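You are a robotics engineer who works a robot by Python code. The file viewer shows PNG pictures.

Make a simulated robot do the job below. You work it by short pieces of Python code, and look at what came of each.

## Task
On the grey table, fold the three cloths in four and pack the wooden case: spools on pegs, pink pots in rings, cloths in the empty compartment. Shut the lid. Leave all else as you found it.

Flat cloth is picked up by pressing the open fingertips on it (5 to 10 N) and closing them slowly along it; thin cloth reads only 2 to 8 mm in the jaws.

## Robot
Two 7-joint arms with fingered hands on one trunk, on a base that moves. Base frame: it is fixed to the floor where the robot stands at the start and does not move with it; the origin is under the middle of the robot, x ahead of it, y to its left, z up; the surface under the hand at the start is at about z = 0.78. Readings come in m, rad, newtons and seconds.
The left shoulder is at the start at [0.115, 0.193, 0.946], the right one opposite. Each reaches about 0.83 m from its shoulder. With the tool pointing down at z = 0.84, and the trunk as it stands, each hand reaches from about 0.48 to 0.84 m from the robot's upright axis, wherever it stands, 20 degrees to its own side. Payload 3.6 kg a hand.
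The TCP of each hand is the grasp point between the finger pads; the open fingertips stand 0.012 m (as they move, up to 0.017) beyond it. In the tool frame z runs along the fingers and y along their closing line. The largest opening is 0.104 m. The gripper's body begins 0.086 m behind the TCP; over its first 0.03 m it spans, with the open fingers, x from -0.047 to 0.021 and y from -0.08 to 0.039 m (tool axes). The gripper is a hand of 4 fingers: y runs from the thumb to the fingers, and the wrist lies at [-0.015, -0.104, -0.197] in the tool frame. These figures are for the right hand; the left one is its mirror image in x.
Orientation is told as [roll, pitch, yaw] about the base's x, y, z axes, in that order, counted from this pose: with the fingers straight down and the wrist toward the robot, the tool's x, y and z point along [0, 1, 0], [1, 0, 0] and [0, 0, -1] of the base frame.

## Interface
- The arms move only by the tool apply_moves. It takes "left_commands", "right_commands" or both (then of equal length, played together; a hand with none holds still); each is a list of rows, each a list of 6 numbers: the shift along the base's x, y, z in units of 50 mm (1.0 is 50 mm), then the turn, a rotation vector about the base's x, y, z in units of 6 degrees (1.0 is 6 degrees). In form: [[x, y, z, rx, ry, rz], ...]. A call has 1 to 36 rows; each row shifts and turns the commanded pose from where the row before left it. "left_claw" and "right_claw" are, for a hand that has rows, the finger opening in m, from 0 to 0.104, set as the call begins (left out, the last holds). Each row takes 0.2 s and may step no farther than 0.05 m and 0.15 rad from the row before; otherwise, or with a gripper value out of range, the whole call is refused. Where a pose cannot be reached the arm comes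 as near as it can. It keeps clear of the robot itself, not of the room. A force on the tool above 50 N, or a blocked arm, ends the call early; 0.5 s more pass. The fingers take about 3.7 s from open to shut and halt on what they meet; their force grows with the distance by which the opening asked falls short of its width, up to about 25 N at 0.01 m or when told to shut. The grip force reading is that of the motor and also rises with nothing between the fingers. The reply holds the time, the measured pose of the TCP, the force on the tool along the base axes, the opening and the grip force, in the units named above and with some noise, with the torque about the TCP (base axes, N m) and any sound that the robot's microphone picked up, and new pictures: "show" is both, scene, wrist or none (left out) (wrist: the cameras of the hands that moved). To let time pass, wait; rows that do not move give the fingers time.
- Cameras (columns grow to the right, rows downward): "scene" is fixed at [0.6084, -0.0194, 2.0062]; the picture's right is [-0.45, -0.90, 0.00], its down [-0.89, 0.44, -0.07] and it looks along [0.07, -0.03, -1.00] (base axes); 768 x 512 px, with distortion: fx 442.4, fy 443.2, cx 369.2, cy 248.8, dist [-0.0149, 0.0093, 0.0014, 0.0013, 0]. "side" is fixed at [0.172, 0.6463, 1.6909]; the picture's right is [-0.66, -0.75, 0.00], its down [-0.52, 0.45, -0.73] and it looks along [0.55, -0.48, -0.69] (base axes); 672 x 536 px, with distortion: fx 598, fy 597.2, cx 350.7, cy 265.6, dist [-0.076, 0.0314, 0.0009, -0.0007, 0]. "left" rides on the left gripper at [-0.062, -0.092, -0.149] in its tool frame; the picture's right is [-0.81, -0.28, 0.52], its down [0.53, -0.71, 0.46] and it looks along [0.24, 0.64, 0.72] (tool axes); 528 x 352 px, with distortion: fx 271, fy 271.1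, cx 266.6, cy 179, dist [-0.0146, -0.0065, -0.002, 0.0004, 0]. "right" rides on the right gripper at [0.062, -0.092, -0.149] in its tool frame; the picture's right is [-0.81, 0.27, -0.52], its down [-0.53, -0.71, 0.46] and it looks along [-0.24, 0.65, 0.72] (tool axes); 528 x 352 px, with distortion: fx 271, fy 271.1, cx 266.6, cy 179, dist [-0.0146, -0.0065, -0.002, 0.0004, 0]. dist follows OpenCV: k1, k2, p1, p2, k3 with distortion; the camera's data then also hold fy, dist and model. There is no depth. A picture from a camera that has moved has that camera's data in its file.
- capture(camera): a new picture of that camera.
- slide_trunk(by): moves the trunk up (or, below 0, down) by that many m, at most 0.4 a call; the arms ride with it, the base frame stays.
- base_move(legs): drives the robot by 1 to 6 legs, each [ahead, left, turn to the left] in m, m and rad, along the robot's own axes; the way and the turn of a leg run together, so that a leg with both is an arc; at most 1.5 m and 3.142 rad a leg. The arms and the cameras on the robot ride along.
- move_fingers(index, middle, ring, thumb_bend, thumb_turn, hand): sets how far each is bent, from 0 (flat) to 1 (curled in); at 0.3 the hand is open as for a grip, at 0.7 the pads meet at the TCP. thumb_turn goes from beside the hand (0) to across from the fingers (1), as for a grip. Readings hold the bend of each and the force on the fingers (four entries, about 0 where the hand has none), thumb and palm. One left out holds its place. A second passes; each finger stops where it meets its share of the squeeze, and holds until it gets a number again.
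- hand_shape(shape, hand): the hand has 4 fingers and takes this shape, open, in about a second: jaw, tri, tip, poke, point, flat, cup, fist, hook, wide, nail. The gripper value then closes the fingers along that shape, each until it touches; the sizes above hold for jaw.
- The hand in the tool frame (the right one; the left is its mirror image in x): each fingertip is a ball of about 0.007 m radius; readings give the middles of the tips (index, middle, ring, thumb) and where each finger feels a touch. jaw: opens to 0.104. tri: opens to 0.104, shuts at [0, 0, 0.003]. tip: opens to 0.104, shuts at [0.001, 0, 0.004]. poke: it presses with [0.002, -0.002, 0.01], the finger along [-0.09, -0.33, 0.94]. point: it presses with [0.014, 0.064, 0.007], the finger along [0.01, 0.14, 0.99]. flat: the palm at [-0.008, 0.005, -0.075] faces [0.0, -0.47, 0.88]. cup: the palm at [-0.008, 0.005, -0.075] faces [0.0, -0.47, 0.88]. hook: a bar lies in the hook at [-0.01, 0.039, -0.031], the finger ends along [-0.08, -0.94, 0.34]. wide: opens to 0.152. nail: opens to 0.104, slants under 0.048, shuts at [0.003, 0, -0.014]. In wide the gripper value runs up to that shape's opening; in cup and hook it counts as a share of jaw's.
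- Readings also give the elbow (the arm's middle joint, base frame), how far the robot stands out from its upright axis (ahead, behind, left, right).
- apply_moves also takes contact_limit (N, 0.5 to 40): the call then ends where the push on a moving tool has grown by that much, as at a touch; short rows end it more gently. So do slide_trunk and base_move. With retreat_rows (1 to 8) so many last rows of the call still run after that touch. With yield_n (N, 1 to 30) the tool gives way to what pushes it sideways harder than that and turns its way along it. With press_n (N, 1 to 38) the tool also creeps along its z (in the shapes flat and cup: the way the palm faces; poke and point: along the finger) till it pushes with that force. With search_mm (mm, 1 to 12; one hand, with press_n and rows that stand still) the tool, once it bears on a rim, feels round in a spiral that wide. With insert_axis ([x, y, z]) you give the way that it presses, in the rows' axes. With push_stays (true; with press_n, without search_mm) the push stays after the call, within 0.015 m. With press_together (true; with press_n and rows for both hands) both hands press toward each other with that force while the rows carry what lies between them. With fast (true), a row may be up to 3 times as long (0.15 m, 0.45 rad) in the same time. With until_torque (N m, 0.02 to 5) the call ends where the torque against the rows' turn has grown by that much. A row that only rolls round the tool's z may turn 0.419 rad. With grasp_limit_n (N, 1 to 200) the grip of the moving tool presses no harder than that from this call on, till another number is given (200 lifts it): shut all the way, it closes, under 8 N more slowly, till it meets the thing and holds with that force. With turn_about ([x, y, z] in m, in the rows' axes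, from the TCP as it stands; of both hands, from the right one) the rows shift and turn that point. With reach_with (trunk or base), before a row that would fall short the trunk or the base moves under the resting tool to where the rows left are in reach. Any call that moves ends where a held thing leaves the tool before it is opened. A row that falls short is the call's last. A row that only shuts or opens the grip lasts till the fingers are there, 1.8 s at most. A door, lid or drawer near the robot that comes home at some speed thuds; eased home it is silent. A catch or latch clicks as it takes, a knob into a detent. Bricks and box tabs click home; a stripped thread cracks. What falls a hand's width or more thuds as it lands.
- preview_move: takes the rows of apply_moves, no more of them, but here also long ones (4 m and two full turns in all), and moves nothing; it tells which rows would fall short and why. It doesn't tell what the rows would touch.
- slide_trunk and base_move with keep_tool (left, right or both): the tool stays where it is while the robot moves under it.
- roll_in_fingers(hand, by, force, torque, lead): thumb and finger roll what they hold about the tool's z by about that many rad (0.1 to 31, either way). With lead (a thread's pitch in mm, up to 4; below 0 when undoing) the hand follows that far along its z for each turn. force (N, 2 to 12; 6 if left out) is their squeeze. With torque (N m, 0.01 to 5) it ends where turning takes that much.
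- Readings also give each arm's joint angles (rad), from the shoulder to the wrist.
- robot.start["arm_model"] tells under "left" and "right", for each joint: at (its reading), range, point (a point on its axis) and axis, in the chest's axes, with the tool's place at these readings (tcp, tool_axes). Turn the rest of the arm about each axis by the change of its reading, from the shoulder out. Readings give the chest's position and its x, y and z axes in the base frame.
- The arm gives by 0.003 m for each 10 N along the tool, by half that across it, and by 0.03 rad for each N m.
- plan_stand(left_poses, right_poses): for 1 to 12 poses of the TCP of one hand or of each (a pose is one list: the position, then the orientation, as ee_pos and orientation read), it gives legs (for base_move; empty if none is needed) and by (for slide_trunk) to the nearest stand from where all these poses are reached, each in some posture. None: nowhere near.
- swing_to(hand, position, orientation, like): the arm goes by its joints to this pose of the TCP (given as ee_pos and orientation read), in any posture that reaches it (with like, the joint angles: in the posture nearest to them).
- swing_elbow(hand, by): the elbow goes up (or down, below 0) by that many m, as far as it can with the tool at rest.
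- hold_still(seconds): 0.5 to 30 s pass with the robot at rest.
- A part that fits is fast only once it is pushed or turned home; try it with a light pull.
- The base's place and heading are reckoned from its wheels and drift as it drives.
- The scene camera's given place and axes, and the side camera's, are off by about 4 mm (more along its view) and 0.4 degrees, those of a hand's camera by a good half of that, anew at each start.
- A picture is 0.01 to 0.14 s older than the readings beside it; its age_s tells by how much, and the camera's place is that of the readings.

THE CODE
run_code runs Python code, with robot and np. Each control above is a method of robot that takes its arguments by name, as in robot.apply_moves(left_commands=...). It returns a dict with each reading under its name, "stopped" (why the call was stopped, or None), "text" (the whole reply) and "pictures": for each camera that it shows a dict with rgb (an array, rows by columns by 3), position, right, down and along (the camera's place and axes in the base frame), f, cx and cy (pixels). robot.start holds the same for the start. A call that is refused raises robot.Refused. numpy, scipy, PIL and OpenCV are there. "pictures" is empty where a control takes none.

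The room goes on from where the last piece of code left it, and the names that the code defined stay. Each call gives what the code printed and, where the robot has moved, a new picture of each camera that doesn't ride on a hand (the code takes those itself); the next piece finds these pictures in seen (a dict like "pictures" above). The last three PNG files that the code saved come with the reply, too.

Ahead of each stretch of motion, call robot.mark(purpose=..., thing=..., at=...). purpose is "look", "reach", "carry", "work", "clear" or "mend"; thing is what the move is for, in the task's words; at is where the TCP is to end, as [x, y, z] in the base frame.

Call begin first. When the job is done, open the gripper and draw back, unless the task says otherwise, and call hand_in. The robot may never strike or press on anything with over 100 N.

Request:
begin()

```text
The code runs in /workdir/runs/start0.
clock: 0.0
left_ee_pos: [0.4035, 0.419, 0.9755]
left_orientation: [0.0, 0.0, 0.0]
left_contact_force: [0.0, 0.0, 0.0]
left_moment: [0.0, 0.0, 0.0]
left_width: 0.1037
left_gripper_force: 0.0
left_shape: jaw
left_bend: [0.3, 0.3, 0.3, 0.3, 0.97]
left_finger forces: [0.1, 0.0, 0.0, 0.0, 0.0, 0.1]
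left_fingertips: [[-0.0059, 0.0572, 0.003], [0.0104, 0.0589, 0.0044], [0.0283, 0.0603, -0.0001], [-0.0003, -0.0588, 0.0024]]
left_joint angles: [-0.628, 1.501, 2.196, 1.979, 1.682, -1.754, 0.356]
left_elbow: [0.113, 0.506, 0.963]
right_ee_pos: [0.4992, -0.0394, 1.0197]
right_orientation: [0.0, -0.002, 0.004]
right_contact_force: [0.0, 0.0, 0.0]
right_moment: [0.0, 0.0, 0.0]
right_width: 0.1037
right_gripper_force: 0.1
right_shape: jaw
right_bend: [0.3, 0.3, 0.3, 0.3, 0.97]
right_finger forces: [0.0, 0.0, 0.0, 0.0, 0.1, 0.0]
right_fingertips: [[0.0062, 0.0577, 0.0033], [-0.0112, 0.0585, 0.004], [-0.0277, 0.0591, -0.0002], [-0.0003, -0.0593, 0.0019]]
right_joint angles: [2.766, 0.482, -1.215, 1.829, -1.644, 1.874, -1.834]
right_elbow: [0.366, -0.313, 1.09]
trunk travel left (down, up): [-0.177, 0.359]
robot x, y, heading: [-0.0012, -0.0024, -0.001]
stands out: [0.58, 0.3, 0.57, 0.38]
chest position: [0.1001, 0.0, 0.9591]
chest axes: [[0.7572, 0.0, -0.6532], [0.0, 1.0, 0.0], [0.6532, 0.0, 0.7572]]
at 0 s; pictures: scene, side
```

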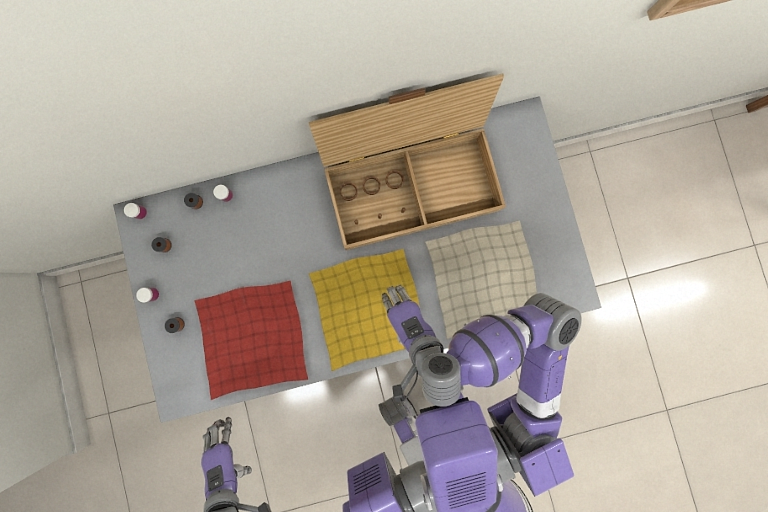

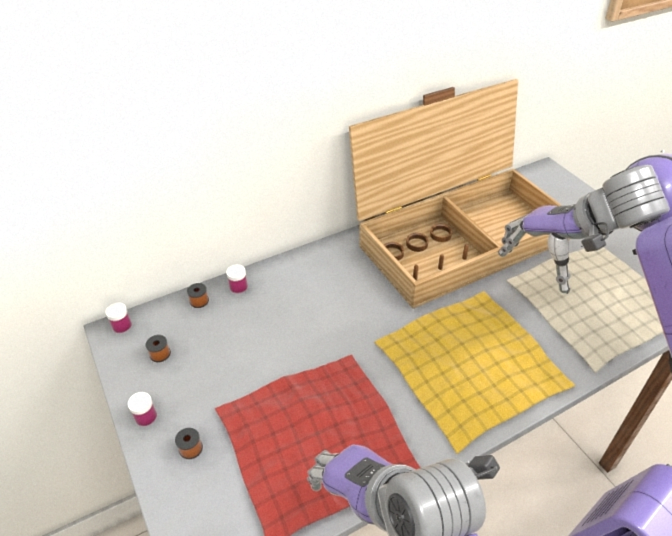

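```python
import numpy as np, cv2, json
from PIL import Image
print(robot.start.keys())
for k,v in robot.start.items():
    if k not in('pictures','text'): print(k, v)
P=robot.start['pictures']
for c in P:
    print(c, {k:v for k,v in P[c].items() if k!='rgb'})
print([m for m in dir(robot) if not m.startswith('_')])
```

```text
dict_keys(['stopped', 'text', 'clock', 'left_ee_pos', 'left_orientation', 'left_contact_force', 'left_moment', 'left_width', 'left_gripper_force', 'left_shape', 'left_bend', 'left_finger forces', 'left_fingertips', 'left_joint angles', 'left_elbow', 'right_ee_pos', 'right_orientation', 'right_contact_force', 'right_moment', 'right_width', 'right_gripper_force', 'right_shape', 'right_bend', 'right_finger forces', 'right_fingertips', 'right_joint angles', 'right_elbow', 'trunk travel left (down, up)', 'robot x, y, heading', 'stands out', 'chest position', 'chest axes', 'pictures', 'arm_model'])
stopped None
clock 0.0
left_ee_pos [0.4035, 0.419, 0.9755]
left_orientation [0.0, 0.0, 0.0]
left_contact_force [0.0, 0.0, 0.0]
left_moment [0.0, 0.0, 0.0]
left_width 0.1037
left_gripper_force 0.0
left_shape jaw
left_bend [0.3, 0.3, 0.3, 0.3, 0.97]
left_finger forces [0.1, 0.0, 0.0, 0.0, 0.0, 0.1]
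left_fingertips [[-0.0059, 0.0572, 0.003], [0.0104, 0.0589, 0.0044], [0.0283, 0.0603, -0.0001], [-0.0003, -0.0588, 0.0024]]
left_joint angles [-0.628, 1.501, 2.196, 1.979, 1.682, -1.754, 0.356]
left_elbow [0.113, 0.506, 0.963]
right_ee_pos [0.4992, -0.0394, 1.0197]
right_orientation [0.0, -0.002, 0.004]
right_contact_force [0.0, 0.0, 0.0]
right_moment [0.0, 0.0, 0.0]
right_width 0.1037
right_gripper_force 0.1
right_shape jaw
right_bend [0.3, 0.3, 0.3, 0.3, 0.97]
right_finger forces [0.0, 0.0, 0.0, 0.0, 0.1, 0.0]
right_fingertips [[0.0062, 0.0577, 0.0033], [-0.0112, 0.0585, 0.004], [-0.0277, 0.0591, -0.0002], [-0.0003, -0.0593, 0.0019]]
right_joint angles [2.766, 0.482, -1.215, 1.829, -1.644, 1.874, -1.834]
right_elbow [0.366, -0.313, 1.09]
trunk travel left (down, up) [-0.177, 0.359]
robot x, y, heading [-0.0012, -0.0024, -0.001]
stands out [0.58, 0.3, 0.57, 0.38]
chest position [0.1001, 0.0, 0.9591]
chest axes [[0.7572, 0.0, -0.6532], [0.0, 1.0, 0.0], [0.6532, 0.0, 0.7572]]
arm_model {'left': {'at': [-0.62762, 1.50011, 2.1958, 1.97851, 1.6825, -1.75336, 0.35622], 'range': [[-1.15192, 2.96706], [-0.40143, 2.56563], [-2.56563, 2.56563], [0.03491, 2.51327], [-2.86234, 2.86234], [-2.00713, 2.00713], [-3.00197, 3.00197]], 'point': [[0.02, 0.1246, 0.0], [0.02, 0.1926, 0.0], [0.0161, 0.286, -0.0053], [0.0071, 0.5055, 0.0113], [0.0076, 0.5012, 0.1079], [0.0111, 0.4341, 0.2918], [0.0649, 0.4341, 0.2801]], 'axis': [[0.0, -1.0, 0.0], [0.8095, 0.0, -0.5872], [0.0414, -0.9975, 0.0571], [0.9991, 0.0413, -0.0037], [-0.0177, 0.3431, -0.9392], [-0.074, -0.9372, -0.3409], [-0.9773, 0.0002, 0.2117]], 'slides': [False, False, False, False, False, False, False], 'tcp': [0.219, 0.419, 0.2106], 'tool_axes': [[0.0002, 1.0, 0.0], [0.7573, -0.0002, 0.6531], [0.6531, -0.0001, -0.7573]]}, 'right':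 {'at': [2.76652, 0.48258, -1.2151, 1.8298, -1.64393, 1.87431, -1.83504], 'range': [[-1.15192, 2.96706], [-0.40143, 2.56563], [-2.56563, 2.56563], [0.03491, 2.51327], [-2.86234, 2.86234], [-2.00713, 2.00713], [-3.00197, 3.00197]], 'point': [[0.02, -0.1246, 0.0], [0.02, -0.1926, 0.0], [0.0504, -0.236, 0.0772], [0.1164, -0.3132, 0.2727], [0.102, -0.2351, 0.3279], [0.0545, -0.0547, 0.3873], [0.1083, -0.0546, 0.3758]], 'axis': [[0.0, -1.0, 0.0], [0.9305, 0.0, -0.3663], [0.3245, -0.464, 0.8243], [-0.9314, -0.3085, 0.193], [-0.2424, 0.9215, 0.3034], [-0.2026, 0.2578, -0.9447], [0.9779, 0.0017, -0.2092]], 'slides': [False, False, False, False, False, False, False], 'tcp': [0.2626, -0.0394, 0.3066], 'tool_axes': [[-0.0024, 1.0, -0.0032], [0.7556, 0.0039, 0.655], [0.6551, -0.0008, -0.7556]]}}
scene {'position': array([ 0.6084, -0.0194,  2.0062]), 'right': array([-0.4451, -0.8955,  0.    ]), 'down': array([-0.8931,  0.4439, -0.0731]), 'along': array([ 0.0654, -0.0325, -0.9973]), 'f': 442.4, 'cx': 369.2, 'cy': 248.8, 'fy': 443.2, 'dist': array([-0.0149,  0.0093,  0.0014,  0.0013,  0.    ]), 'model': 'radial', 'age_s': 0.096}
right {'position': array([0.4073, 0.0215, 1.1689]), 'right': array([ 0.2763, -0.8094,  0.5183]), 'down': array([-0.7102, -0.5353, -0.4572]), 'along': array([ 0.6475, -0.2417, -0.7227]), 'f': 271.0, 'cx': 266.6, 'cy': 179.0, 'fy': 271.1, 'dist': array([-0.0146, -0.0065, -0.002 ,  0.0004,  0.    ]), 'model': 'radial', 'age_s': 0.042}
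left {'position': array([0.3117, 0.3584, 1.1248]), 'right': array([-0.2753, -0.81  , -0.5178]), 'down': array([-0.7128,  0.5335, -0.4554]), 'along': array([ 0.6451,  0.2437, -0.7242]), 'f': 271.0, 'cx': 266.6, 'cy': 179.0, 'fy': 271.1, 'dist': array([-0.0146, -0.0065, -0.002 ,  0.0004,  0.    ]), 'model': 'radial', 'age_s': 0.023}
side {'position': array([0.172 , 0.6463, 1.6909]), 'right': array([-0.6594, -0.7518,  0.    ]), 'down': array([-0.5155,  0.4522, -0.7279]), 'along': array([ 0.5472, -0.48  , -0.6857]), 'f': 598.0, 'cx': 350.7, 'cy': 265.6, 'fy': 597.2, 'dist': array([-0.076 ,  0.0314,  0.0009, -0.0007,  0.    ]), 'model': 'radial', 'age_s': 0.095}
['Refused', 'start']
at 0 s; pictures: none, as the robot has not moved
```

```python
import os
def pix2ray(c,uv):
    K=np.array([[c['f'],0,c['cx']],[0,c.get('fy',c['f']),c['cy']],[0,0,1.]])
    p=cv2.undistortPoints(np.array(uv,float).reshape(-1,1,2),K,np.array(c['dist'],float)).reshape(-1,2)
    d=p[:,:1]*np.array(c['right'])+p[:,1:]*np.array(c['down'])+np.array(c['along'])
    return d/np.linalg.norm(d,axis=1,keepdims=True)
def onz(c,uv,z):
    d=pix2ray(c,uv); o=np.array(c['position'])
    r=o+d*((z-o[2])/d[:,2:3])
    return r[0] if np.ndim(uv)==1 else r
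def proj(c,X):
    X=np.array(X,float); s=X.ndim==1; X=X.reshape(-1,3)
    R=np.array([c['right'],c['down'],c['along']]); Y=(X-np.array(c['position']))@R.T
    K=np.array([[c['f'],0,c['cx']],[0,c.get('fy',c['f']),c['cy']],[0,0,1.]])
    p,_=cv2.projectPoints(Y.reshape(-1,1,3),np.zeros(3),np.zeros(3),K,np.array(c['dist'],float))
    p=p.reshape(-1,2)
    return p[0] if s else p
def tri(*obs):
    A=np.zeros((3,3));b=np.zeros(3);L=[]
    for c,uv in obs:
        d=pix2ray(c,uv)[0];o=np.array(c['position']);M=np.eye(3)-np.outer(d,d);A+=M;b+=M@o;L.append((M,o))
    X=np.linalg.solve(A,b)
    return X,[float(np.linalg.norm(M@(X-o))) for M,o in L]
def crop(c,box,s,name,grid=True,step=10):
    im=c['rgb'] if isinstance(c,dict) else c
    x0,y0,x1,y1=box
    a=cv2.resize(np.ascontiguousarray(im[y0:y1,x0:x1]),None,fx=s,fy=s,interpolation=cv2.INTER_CUBIC)
    if grid:
        for x in range((x0+step-1)//step*step,x1,step):
            X=int((x-x0+.5)*s); cv2.line(a,(X,0),(X,6),(0,0,255),1)
            if x%(2*step)==0: cv2.putText(a,str(x),(X-12,18),0,.4,(0,0,255),1)
        for y in range((y0+step-1)//step*step,y1,step):
            Y=int((y-y0+.5)*s); cv2.line(a,(0,Y),(6,Y),(0,0,255),1)
            if y%(2*step)==0: cv2.putText(a,str(y),(8,Y+4),0,.4,(0,0,255),1)
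    Image.fromarray(a).save(name); return a
def avg(cam,n=6):
    ps=[]
    for i in range(n):
        r=robot.capture(camera=cam)
        ps.append(r['pictures'][cam] if 'pictures' in r else r)
    c=dict(ps[-1]); c['rgb']=np.mean([p['rgb'] for p in ps],0).round().astype(np.uint8); return c
S0=avg('scene');D0=avg('side')
crop(S0,(300,60,530,270),5,'a.png')
crop(D0,(340,70,600,320),4,'b.png')
Image.fromarray(np.vstack([cv2.resize(P[k]['rgb'],None,fx=1.6,fy=1.6,interpolation=cv2.INTER_CUBIC) for k in('left','right')])).save('c.png')
```

```text
at 0 s; pictures: a.png, b.png, c.png
```

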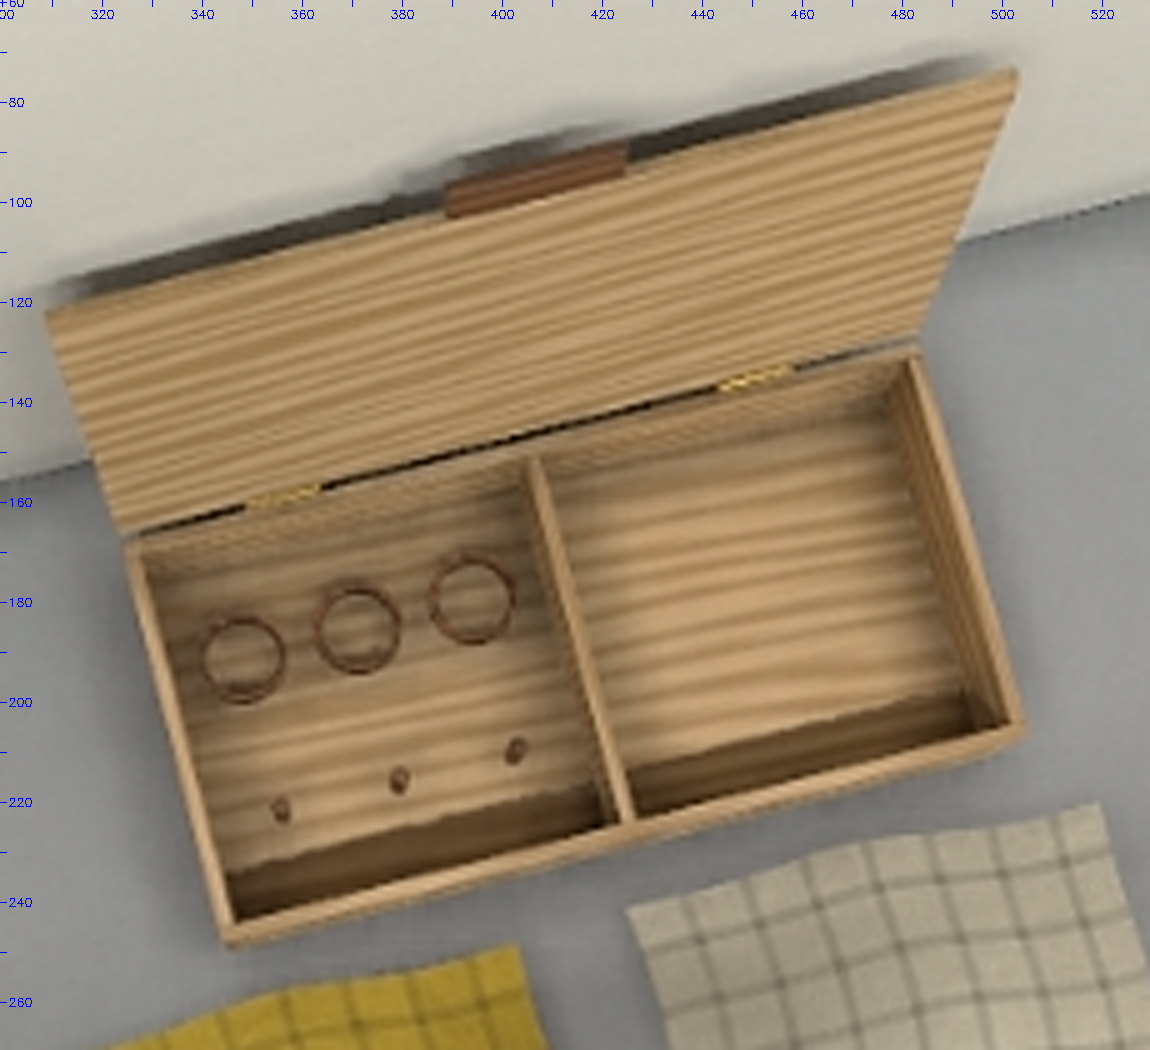

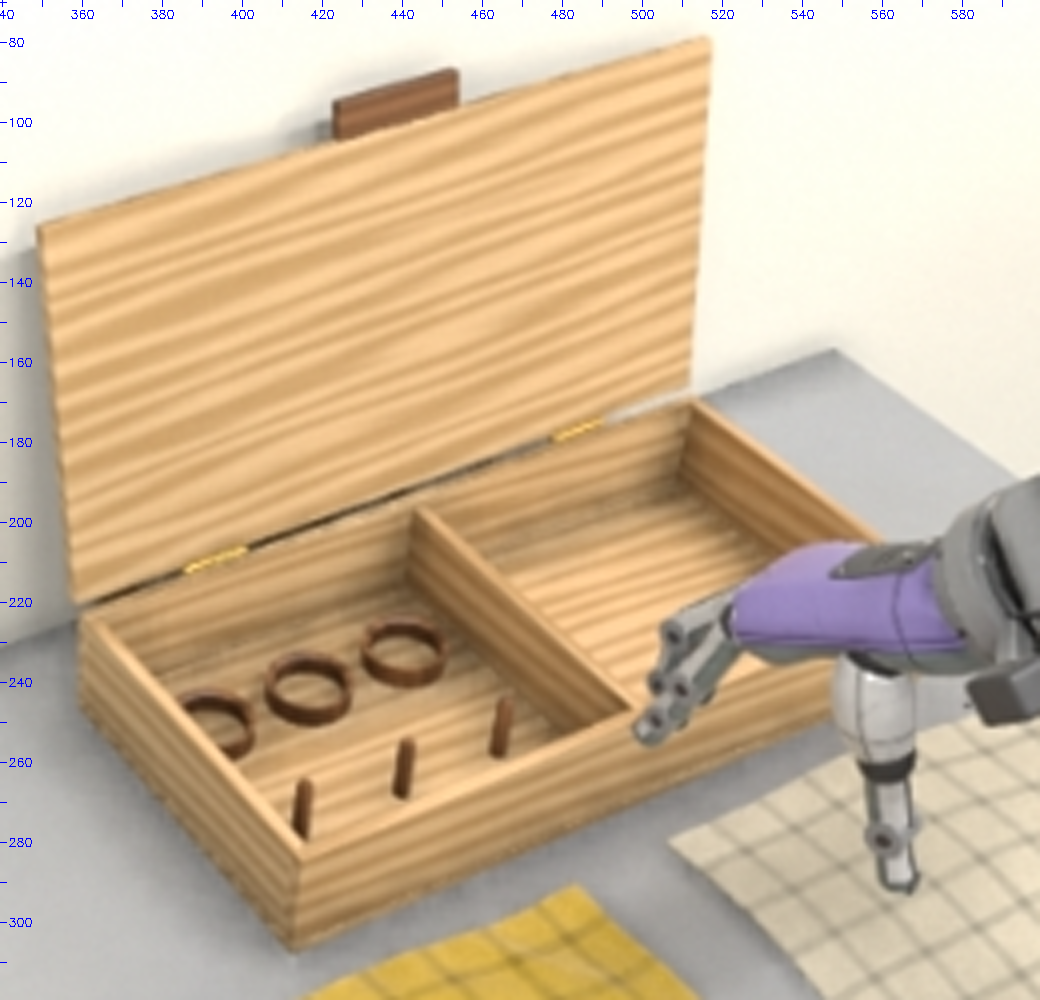

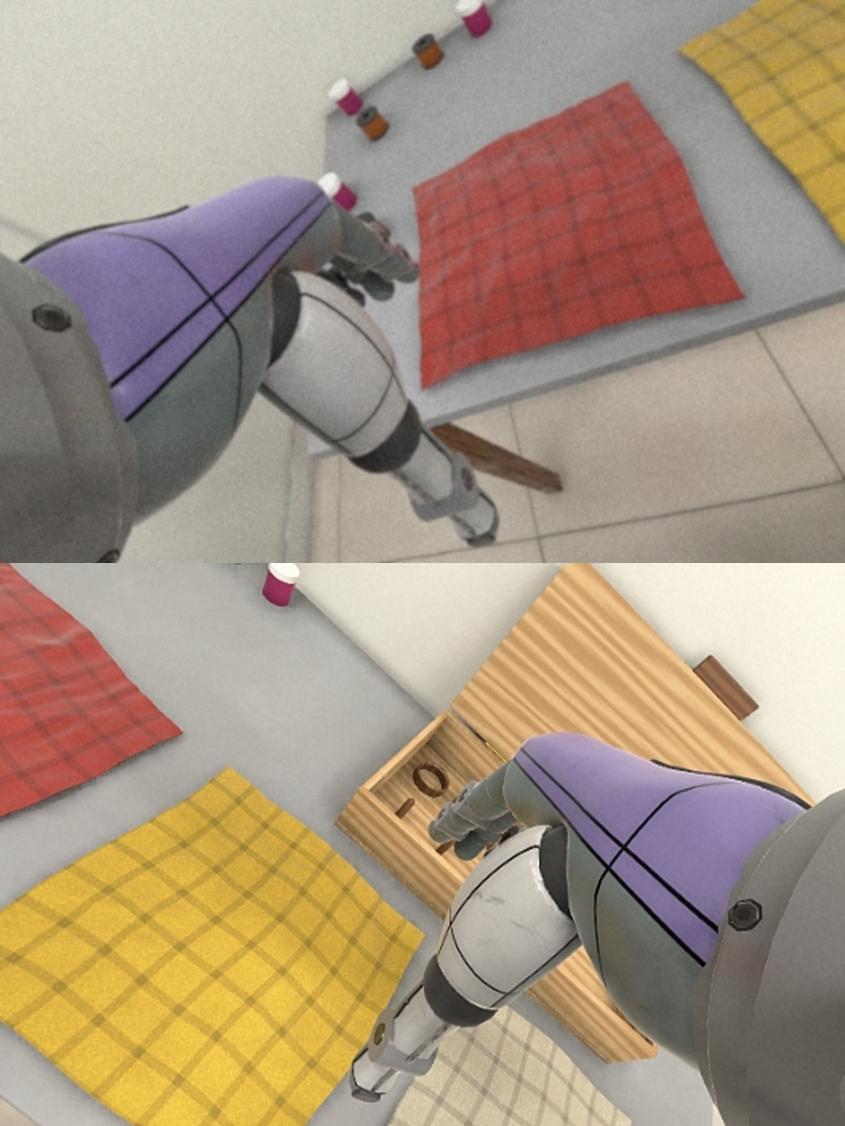

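```python
crop(S0,(105,170,255,350),6,'a.png')
crop(D0,(75,250,265,475),5,'b.png')
crop(S0,(150,205,610,430),3,'c.png')
```

```text
at 0 s; pictures: a.png, b.png, c.png
```

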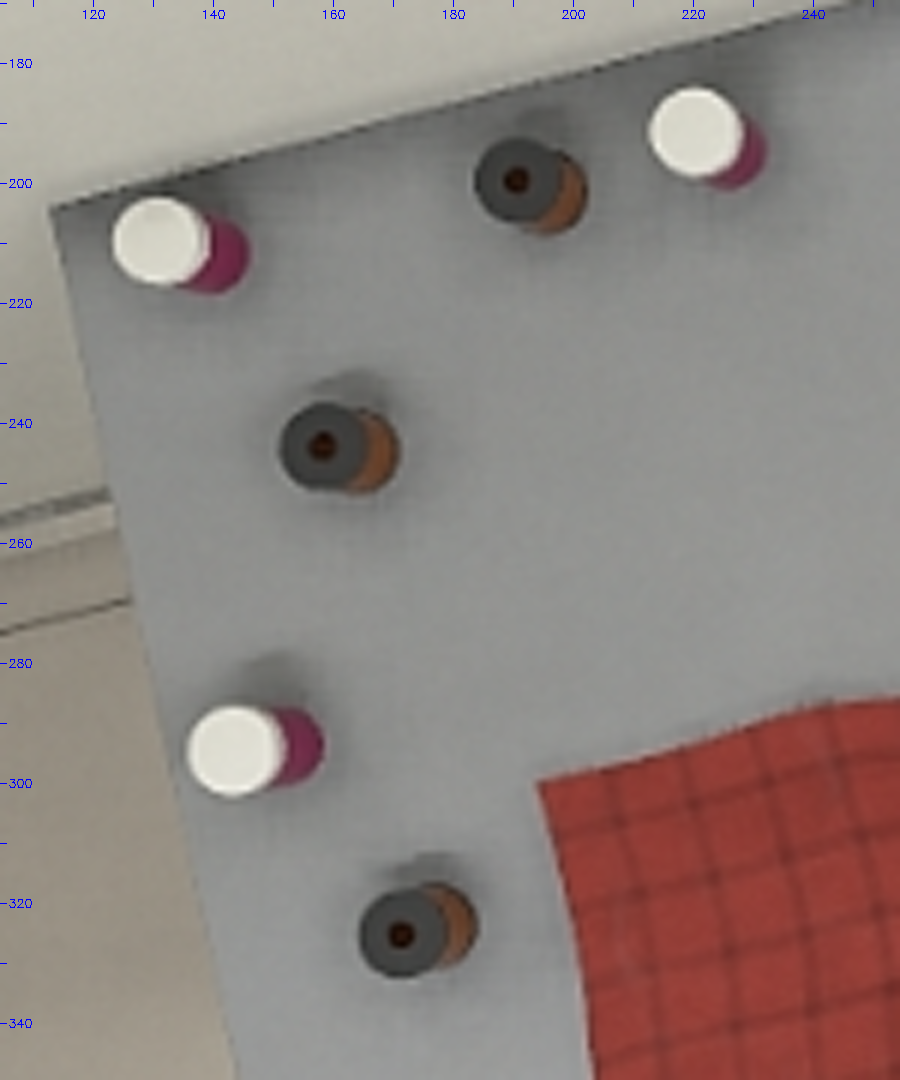

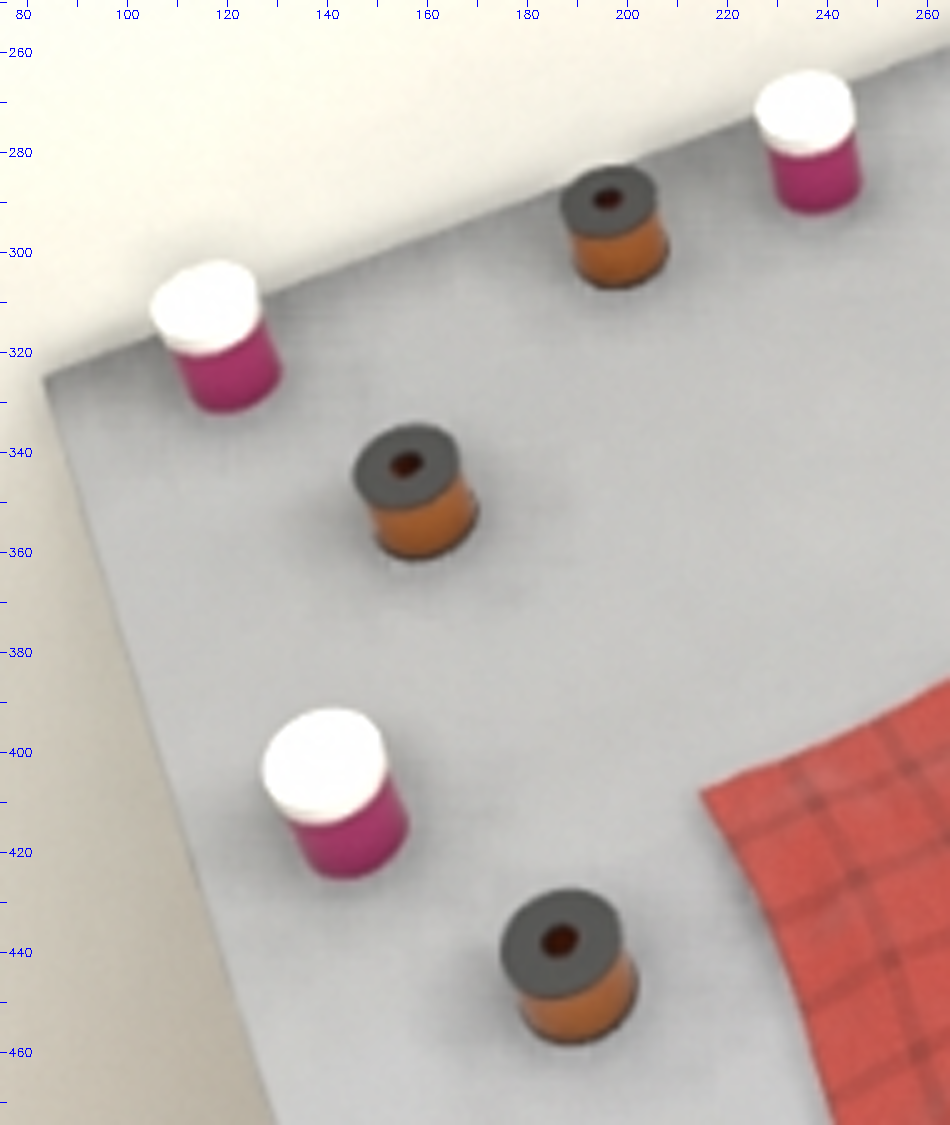

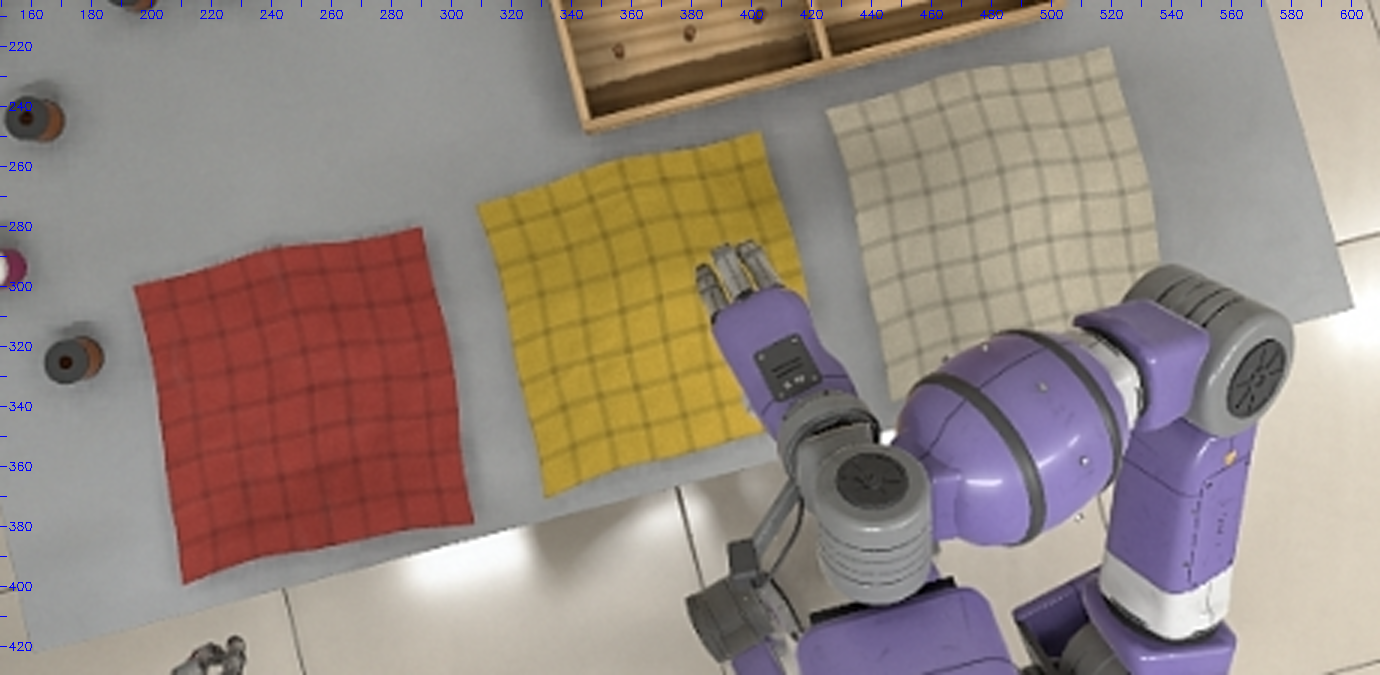

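```python
def cp(box,s,X,Y): return [box[0]+(X+.5)/s-.5, box[1]+(Y+.5)/s-.5]
bS1=(300,60);bD1=(340,70);bS2=(105,170);bD2=(75,250);bS3=(150,205)
F={
'tabBL':(cp(bS2,6,49,209),cp(bD2,5,42,378)),
'potA':(cp(bS2,6,158,240),cp(bD2,5,205,300)),
'potB':(cp(bS2,6,694,131),cp(bD2,5,804,105)),
'potC':(cp(bS2,6,233,751),cp(bD2,5,323,758)),
'spA':(cp(bS2,6,517,180),cp(bD2,5,608,198)),
'spB':(cp(bS2,6,322,446),cp(bD2,5,406,464)),
'spC':(cp(bS2,6,401,935),cp(bD2,5,559,940)),
'redBL':(cp(bS2,6,537,781),cp(bD2,5,698,793)),
'lidL':(cp(bS1,5,45,315),cp(bD1,4,38,228)),
'lidR':(cp(bS1,5,1018,70),cp(bD1,4,711,38)),
'caseFL':(cp(bS1,5,223,937),cp(bD1,4,300,858)),
'caseBL':(cp(bS1,5,125,541),cp(bD1,4,80,612)),
'caseBR':(cp(bS1,5,918,346),cp(bD1,4,697,397)),
'divB':(cp(bS1,5,535,458),cp(bD1,4,420,508)),
'divF':(cp(bS1,5,628,820),cp(bD1,4,632,709)),
'yelBR':(cp(bS1,5,518,942),cp(bD1,4,577,884)),
'beiBL':(cp(bS1,5,626,908),cp(bD1,4,667,842)),
'tabBR':([540.3,96.5],cp(bD1,4,835,348)),
'tabL':(cp(bS1,5,445,187),cp(bD1,4,334,102)),
'tabR':(cp(bS1,5,626,142),cp(bD1,4,457,69)),
'peg1':(cp(bS1,5,280,807),cp(bD1,4,304,783)),
'peg2':(cp(bS1,5,400,777),cp(bD1,4,406,742)),
'peg3':(cp(bS1,5,518,747),cp(bD1,4,505,700)),
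'ring2':(cp(bS1,5,358,629),cp(bD1,4,308,682)),
'ring3':(cp(bS1,5,473,599),cp(bD1,4,403,649)),
}
for k,(a,b) in F.items():
    X,e=tri((S0,a),(D0,b)); print(k,X.round(4),np.round(e,4))
L0=avg('left');R0=avg('right')
crop(L0,(180,0,528,260),3.5,'a.png')
crop(R0,(0,0,528,352),2.5,'b.png')
crop(D0,(200,230,672,536),3,'c.png')
```

```text
tabBL [1.1247 0.5337 0.7789] [0.0014 0.0014]
potA [1.0692 0.4732 0.8281] [0.0017 0.0017]
potB [1.0045 0.2342 0.8305] [0.0012 0.0012]
potC [0.8453 0.537  0.8258] [0.001 0.001]
spA [1.0249 0.3191 0.8164] [0.0011 0.0011]
spB [0.9547 0.4498 0.814 ] [0.0009 0.0009]
spC [0.7397 0.509  0.812 ] [0.0007 0.0007]
redBL [0.7785 0.4365 0.7822] [0.0005 0.0005]
lidL [ 0.9737 -0.0536  1.073 ] [0.0006 0.0006]
lidR [ 0.8809 -0.4818  1.0761] [0.0013 0.0013]
caseFL [ 7.174e-01 -6.000e-04  8.524e-01] [0.0001 0.0001]
caseBL [ 0.9299 -0.0461  0.8543] [0.001 0.001]
caseBR [ 0.8343 -0.4712  0.8579] [0.0011 0.0011]
divB [ 0.873  -0.2616  0.8524] [0.0004 0.0004]
divF [ 0.6794 -0.2179  0.8495] [0.0015 0.0015]
yelBR [ 0.6478 -0.1443  0.7904] [0.0007 0.0007]
beiBL [ 0.6375 -0.2068  0.7887] [0.0015 0.0015]
tabBR [ 0.8606 -0.6855  0.7904] [0.0008 0.0008]
tabL [ 0.9384 -0.2289  1.0972] [0.0003 0.0003]
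tabR [ 0.9215 -0.3066  1.0974] [0. 0.]
peg1 [ 0.7684 -0.0582  0.8316] [0.0001 0.0001]
peg2 [ 0.7545 -0.1227  0.8314] [0.0004 0.0004]
peg3 [ 0.7404 -0.1864  0.834 ] [0.0002 0.0002]
ring2 [ 0.8416 -0.1405  0.8069] [0.0009 0.0009]
ring3 [ 0.8286 -0.2054  0.8038] [0.0004 0.0004]
at 0 s; pictures: a.png, b.png, c.png
```

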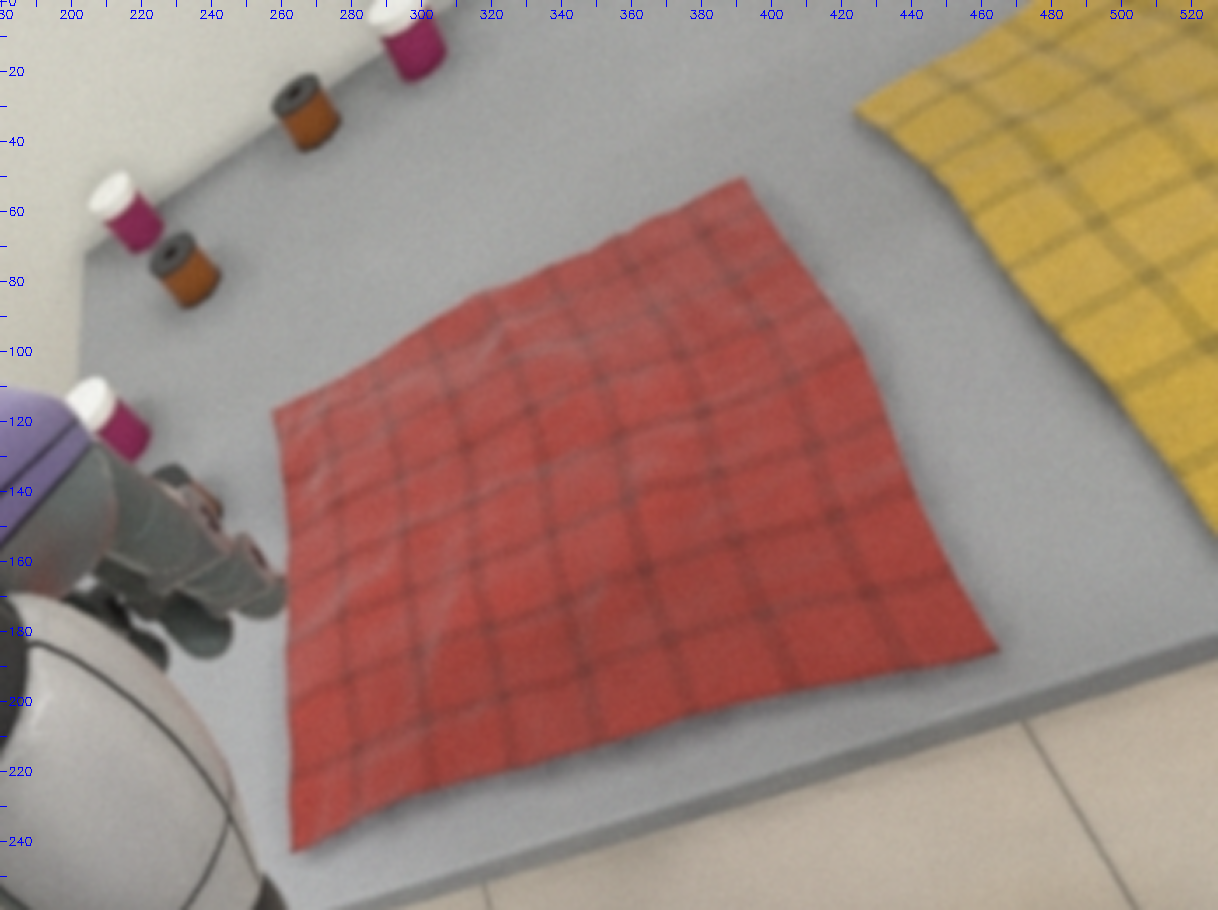

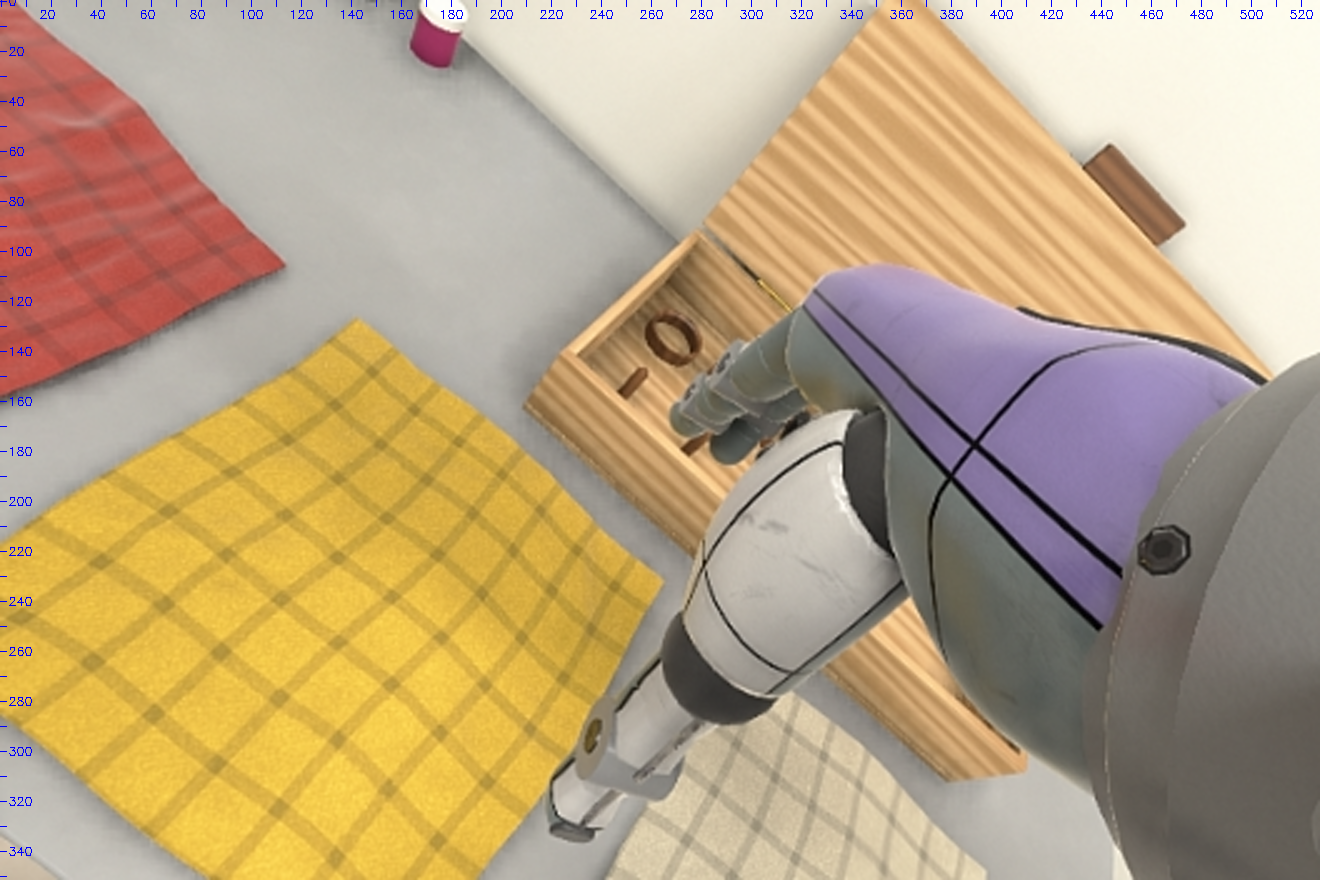

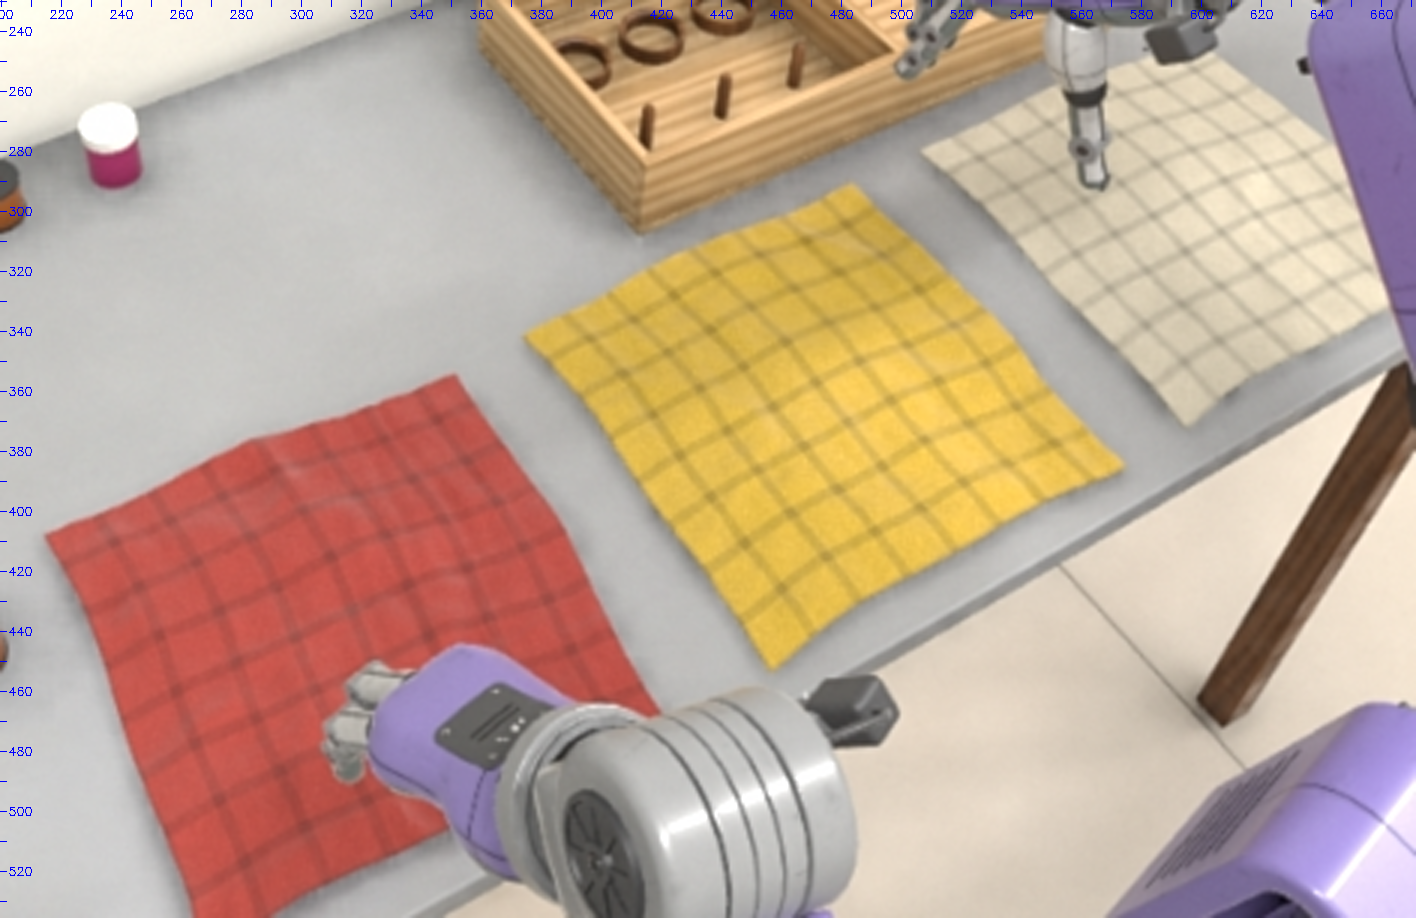

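```python
from scipy.optimize import least_squares
from scipy.spatial.transform import Rotation as Rot
O={k:{'S':a,'D':b} for k,(a,b) in F.items()}
bD3=(200,230);bL=(180,0);bR=(0,0)
O['redBR']={'S':cp(bS3,3,422,227),'D':cp(bD3,3,456,373),'L':cp(bL,3.5,744,176),'R':cp(bR,2.5,286,266)}
O['redBL']['L']=cp(bL,3.5,272,410)
O['redFL']={'S':cp(bS3,3,183,585),'L':cp(bL,3.5,292,853)}
O['redFR']={'S':cp(bS3,3,474,523),'L':cp(bL,3.5,1000,651)}
O['yelBL']={'S':cp(bS3,3,476,204),'D':cp(bD3,3,523,336),'L':cp(bL,3.5,852,111),'R':cp(bR,2.5,358,318)}
O['yelBR']['R']=cp(bR,2.5,664,581)
O['yelFL']={'S':cp(bS3,3,545,498),'D':cp(bD3,3,773,671)}
O['spA']['L']=cp(bL,3.5,295,92);O['spB']['L']=cp(bL,3.5,171,253);O['tabBL']['L']=cp(bL,3.5,85,255)
O['potA']['L']=cp(bL,3.5,108,194)
O['tabL']['R']=cp(bR,2.5,1111,145);O['tabR']['R']=cp(bR,2.5,1186,224)
O['caseFL']['R']=cp(bR,2.5,561,351);O['caseBL']['R']=cp(bR,2.5,699,229)
O['peg1']['R']=cp(bR,2.5,643,371)
O['caseFLb']={'D':cp(bD1,4,294,953),'R':cp(bR,2.5,523,406)}
CAM={'S':S0,'D':D0,'L':L0,'R':R0}
def adj(c,p):
    c=dict(c);R=Rot.from_rotvec(p[3:]).as_matrix()
    c['position']=np.array(c['position'])+p[:3]
    for k in('right','down','along'): c[k]=R@np.array(c[k])
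    return c
def BA(O,CAM,zfix={'tabBL':.78,'tabBR':.78,'caseFLb':.78}):
    ks=list(O);cs=list(CAM)
    X0=np.array([tri(*[(CAM[c],O[k][c]) for c in O[k]])[0] for k in ks])
    def res(v):
        ps=v[:6*len(cs)].reshape(-1,6);X=v[6*len(cs)+1:].reshape(-1,3);zt=v[6*len(cs)];r=[]
        for i,c in enumerate(cs):
            cc=adj(CAM[c],ps[i]);idx=[j for j,k in enumerate(ks) if c in O[k]]
            r+=list(((proj(cc,X[idx])-np.array([O[ks[j]][c] for j in idx]))/.4).ravel())
            sp,sr=(.004,.005) if c in 'SD' else(.002,.003)
            r+=list(ps[i][:3]/sp)+list(ps[i][3:]/sr)
        for k in zfix: r.append((X[ks.index(k),2]-zt)/.0007)
        r.append((zt-.78)/.004)
        for a,b in(('lidL','lidR'),('caseBL','caseBR'),('caseFL','caseBR'),('spA','spB'),('spB','spC'),('potA','potB'),('potB','potC')):
            r.append((X[ks.index(a),2]-X[ks.index(b),2])/.001)
        return np.array(r)
    s=least_squares(res,np.r_[np.zeros(6*len(cs)),.78,X0.ravel()],loss='soft_l1')
    v=s.x;ps=v[:6*len(cs)].reshape(-1,6);X=v[6*len(cs)+1:].reshape(-1,3)
    print('cost',s.cost,len(s.fun),'zt',v[6*len(cs)]);print(ps.round(4))
    return dict(zip(cs,ps)),dict(zip(ks,X))
CP,XP=BA(O,CAM)
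for k,v in XP.items(): print(k,v.round(4))
Sc=adj(S0,CP['S']);Dc=adj(D0,CP['D'])
for uv in([540.3,96.5],[600.5,306.5],[161.5,421],cp(bS2,6,49,209)): print(onz(Sc,uv,.78))
```

```text
cost 17.646325526903894 189 zt 0.7792604520010041
[[-0.0008  0.0001  0.0012  0.004   0.0013  0.0034]
 [ 0.0019  0.002  -0.0029  0.0028  0.0028 -0.0001]
 [-0.0002 -0.0006 -0.0004 -0.0005 -0.0017  0.0007]
 [-0.      0.0001  0.001   0.0028 -0.0008 -0.0012]]
tabBL [1.1198 0.5397 0.7791]
potA [1.0652 0.4798 0.8272]
potB [1.0022 0.2405 0.8272]
potC [0.8408 0.5426 0.8272]
spA [1.0221 0.3251 0.8139]
spB [0.9506 0.4557 0.8138]
spC [0.7355 0.5147 0.8137]
redBL [0.7742 0.4424 0.7841]
lidL [ 0.9741 -0.0492  1.0663]
lidR [ 0.8834 -0.4813  1.0663]
caseFL [0.7156 0.0052 0.8479]
caseBL [ 0.9292 -0.0407  0.8478]
caseBR [ 0.8354 -0.4695  0.8479]
divB [ 0.8732 -0.2577  0.8445]
divF [ 0.6787 -0.2128  0.8435]
yelBR [ 0.6466 -0.1395  0.7848]
beiBL [ 0.6362 -0.2027  0.7821]
tabBR [ 0.8622 -0.6848  0.7792]
tabL [ 0.9398 -0.2265  1.089 ]
tabR [ 0.9229 -0.3036  1.0898]
peg1 [ 0.7674 -0.0536  0.8251]
peg2 [ 0.7537 -0.1178  0.8253]
peg3 [ 0.7398 -0.1819  0.8273]
ring2 [ 0.841  -0.1355  0.8005]
ring3 [ 0.8282 -0.2009  0.7967]
redBR [0.7053 0.1797 0.7821]
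redFL [0.5095 0.5147 0.7841]
redFR [0.4419 0.2529 0.7813]
yelBL [0.7017 0.1262 0.78  ]
yelFL [0.4332 0.1851 0.7812]
caseFLb [0.7142 0.0046 0.7794]
[ 0.86154755 -0.68477681  0.78      ]
[ 0.26241965 -0.55549744  0.78      ]
[0.51667361 0.66081176 0.78      ]
[1.12003171 0.54001082 0.78      ]
at 0 s; pictures: none, as the robot has not moved
```

```python
TH=-np.arctan2(1.1200-.8616,.5400+.6848);print(np.degrees(TH))
RT=Rot.from_euler('z',TH).as_matrix()
def T2B(p): return np.array(p,float)@RT.T
def B2T(p): return np.array(p,float)@RT
for k,v in XP.items(): print(k,B2T(v).round(4))
for uv in([540.3,96.5],[600.5,306.5],[161.5,421],cp(bS2,6,49,209)): print(B2T(onz(Sc,uv,.78)).round(3))
def ortho(c,u0,u1,v0,v1,z=.782,res=.001,name=None,g=.05,marks=()):
    us=np.arange(u1,u0,-res);vs=np.arange(v1,v0,-res)
    U,V=np.meshgrid(us,vs,indexing='ij');X=T2B(np.c_[U.ravel(),V.ravel(),np.full(U.size,z)])
    R=np.array([c['right'],c['down'],c['along']]);Y=(X-c['position'])@R.T
    x=Y[:,0]/Y[:,2];y=Y[:,1]/Y[:,2];k1,k2,p1,p2,k3=c['dist'];r2=x*x+y*y;f=1+k1*r2+k2*r2*r2
    px=(c['f']*(x*f+2*p1*x*y+p2*(r2+2*x*x))+c['cx']);py=(c['fy']*(y*f+p1*(r2+2*y*y)+2*p2*x*y)+c['cy'])
    bad=(Y[:,2]<.01)|(r2>2.5);px[bad]=-9;py[bad]=-9
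    a=cv2.remap(c['rgb'],px.reshape(U.shape).astype('f4'),py.reshape(U.shape).astype('f4'),cv2.INTER_CUBIC)
    if g:
        b=a.copy()
        for u in np.arange(np.ceil(u0/g)*g,u1,g):
            Y=int(round((u1-u)/res));cv2.line(b,(0,Y),(a.shape[1],Y),(0,0,255),1)
        for v in np.arange(np.ceil(v0/g)*g,v1,g):
            X=int(round((v1-v)/res));cv2.line(b,(X,0),(X,a.shape[0]),(0,0,255),1)
        a=cv2.addWeighted(a,.75,b,.25,0)
        for u in np.arange(np.ceil(u0/g)*g,u1,g): cv2.putText(a,'%.2f'%u,(2,int(round((u1-u)/res))-2),0,.4,(0,0,255),1)
        for v in np.arange(np.ceil(v0/g)*g,v1,g): cv2.putText(a,'%.2f'%v,(int(round((v1-v)/res))+2,12),0,.4,(0,0,255),1)
    for m in marks: cv2.drawMarker(a,(int(round((v1-m[1])/res)),int(round((u1-m[0])/res))),(0,255,0),cv2.MARKER_CROSS,10,1)
    if name: Image.fromarray(a).save(name)
    return a
ortho(Sc,.3,1.05,-.55,.8,name='a.png');ortho(Dc,.3,1.05,-.55,.8,name='b.png')
print(robot.start['text'][:300])
```

```text
-11.913174845796647
tabBL [0.9843 0.7593 0.7791]
potA [0.9432 0.6893 0.8272]
potB [0.9309 0.4422 0.8272]
potC [0.7107 0.7045 0.8272]
spA [0.933  0.5291 0.8139]
spB [0.8361 0.6422 0.8138]
spC [0.6134 0.6554 0.8137]
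redBL [0.6662 0.5927 0.7841]
lidL [0.9633 0.1529 1.0663]
lidR [ 0.9637 -0.2886  1.0663]
caseFL [0.6991 0.1529 0.8479]
caseBL [0.9176 0.152  0.8478]
caseBR [ 0.9143 -0.2869  0.8479]
divB [ 0.9076 -0.0719  0.8445]
divF [ 0.708  -0.0681  0.8435]
yelBR [ 0.6615 -0.003   0.7848]
beiBL [ 0.6644 -0.067   0.7821]
tabBR [ 0.985  -0.492   0.7792]
tabL [ 0.9663 -0.0276  1.089 ]
tabR [ 0.9657 -0.1066  1.0898]
peg1 [0.7619 0.1059 0.8251]
peg2 [0.7618 0.0403 0.8253]
peg3 [ 0.7614 -0.0253  0.8273]
ring2 [0.8508 0.041  0.8005]
ring3 [ 0.8518 -0.0256  0.7967]
redBR [0.653  0.3214 0.7821]
redFL [0.3922 0.6088 0.7841]
redFR [0.3802 0.3386 0.7813]
yelBL [0.6605 0.2683 0.78  ]
yelFL [0.3857 0.2705 0.7812]
caseFLb [0.6979 0.1519 0.7794]
[ 0.984 -0.492  0.78 ]
[ 0.371 -0.489  0.78 ]
[0.369 0.753 0.78 ]
[0.984 0.76  0.78 ]
clock: 0.0
left_ee_pos: [0.4035, 0.419, 0.9755]
left_orientation: [0.0, 0.0, 0.0]
left_contact_force: [0.0, 0.0, 0.0]
left_moment: [0.0, 0.0, 0.0]
left_width: 0.1037
left_gripper_force: 0.0
left_shape: jaw
left_bend: [0.3, 0.3, 0.3, 0.3, 0.97]
left_finger forces: [0.1, 0.0, 0.0, 0.0, 0.0, 0.1]
left_
at 0 s; pictures: a.png, b.png
```

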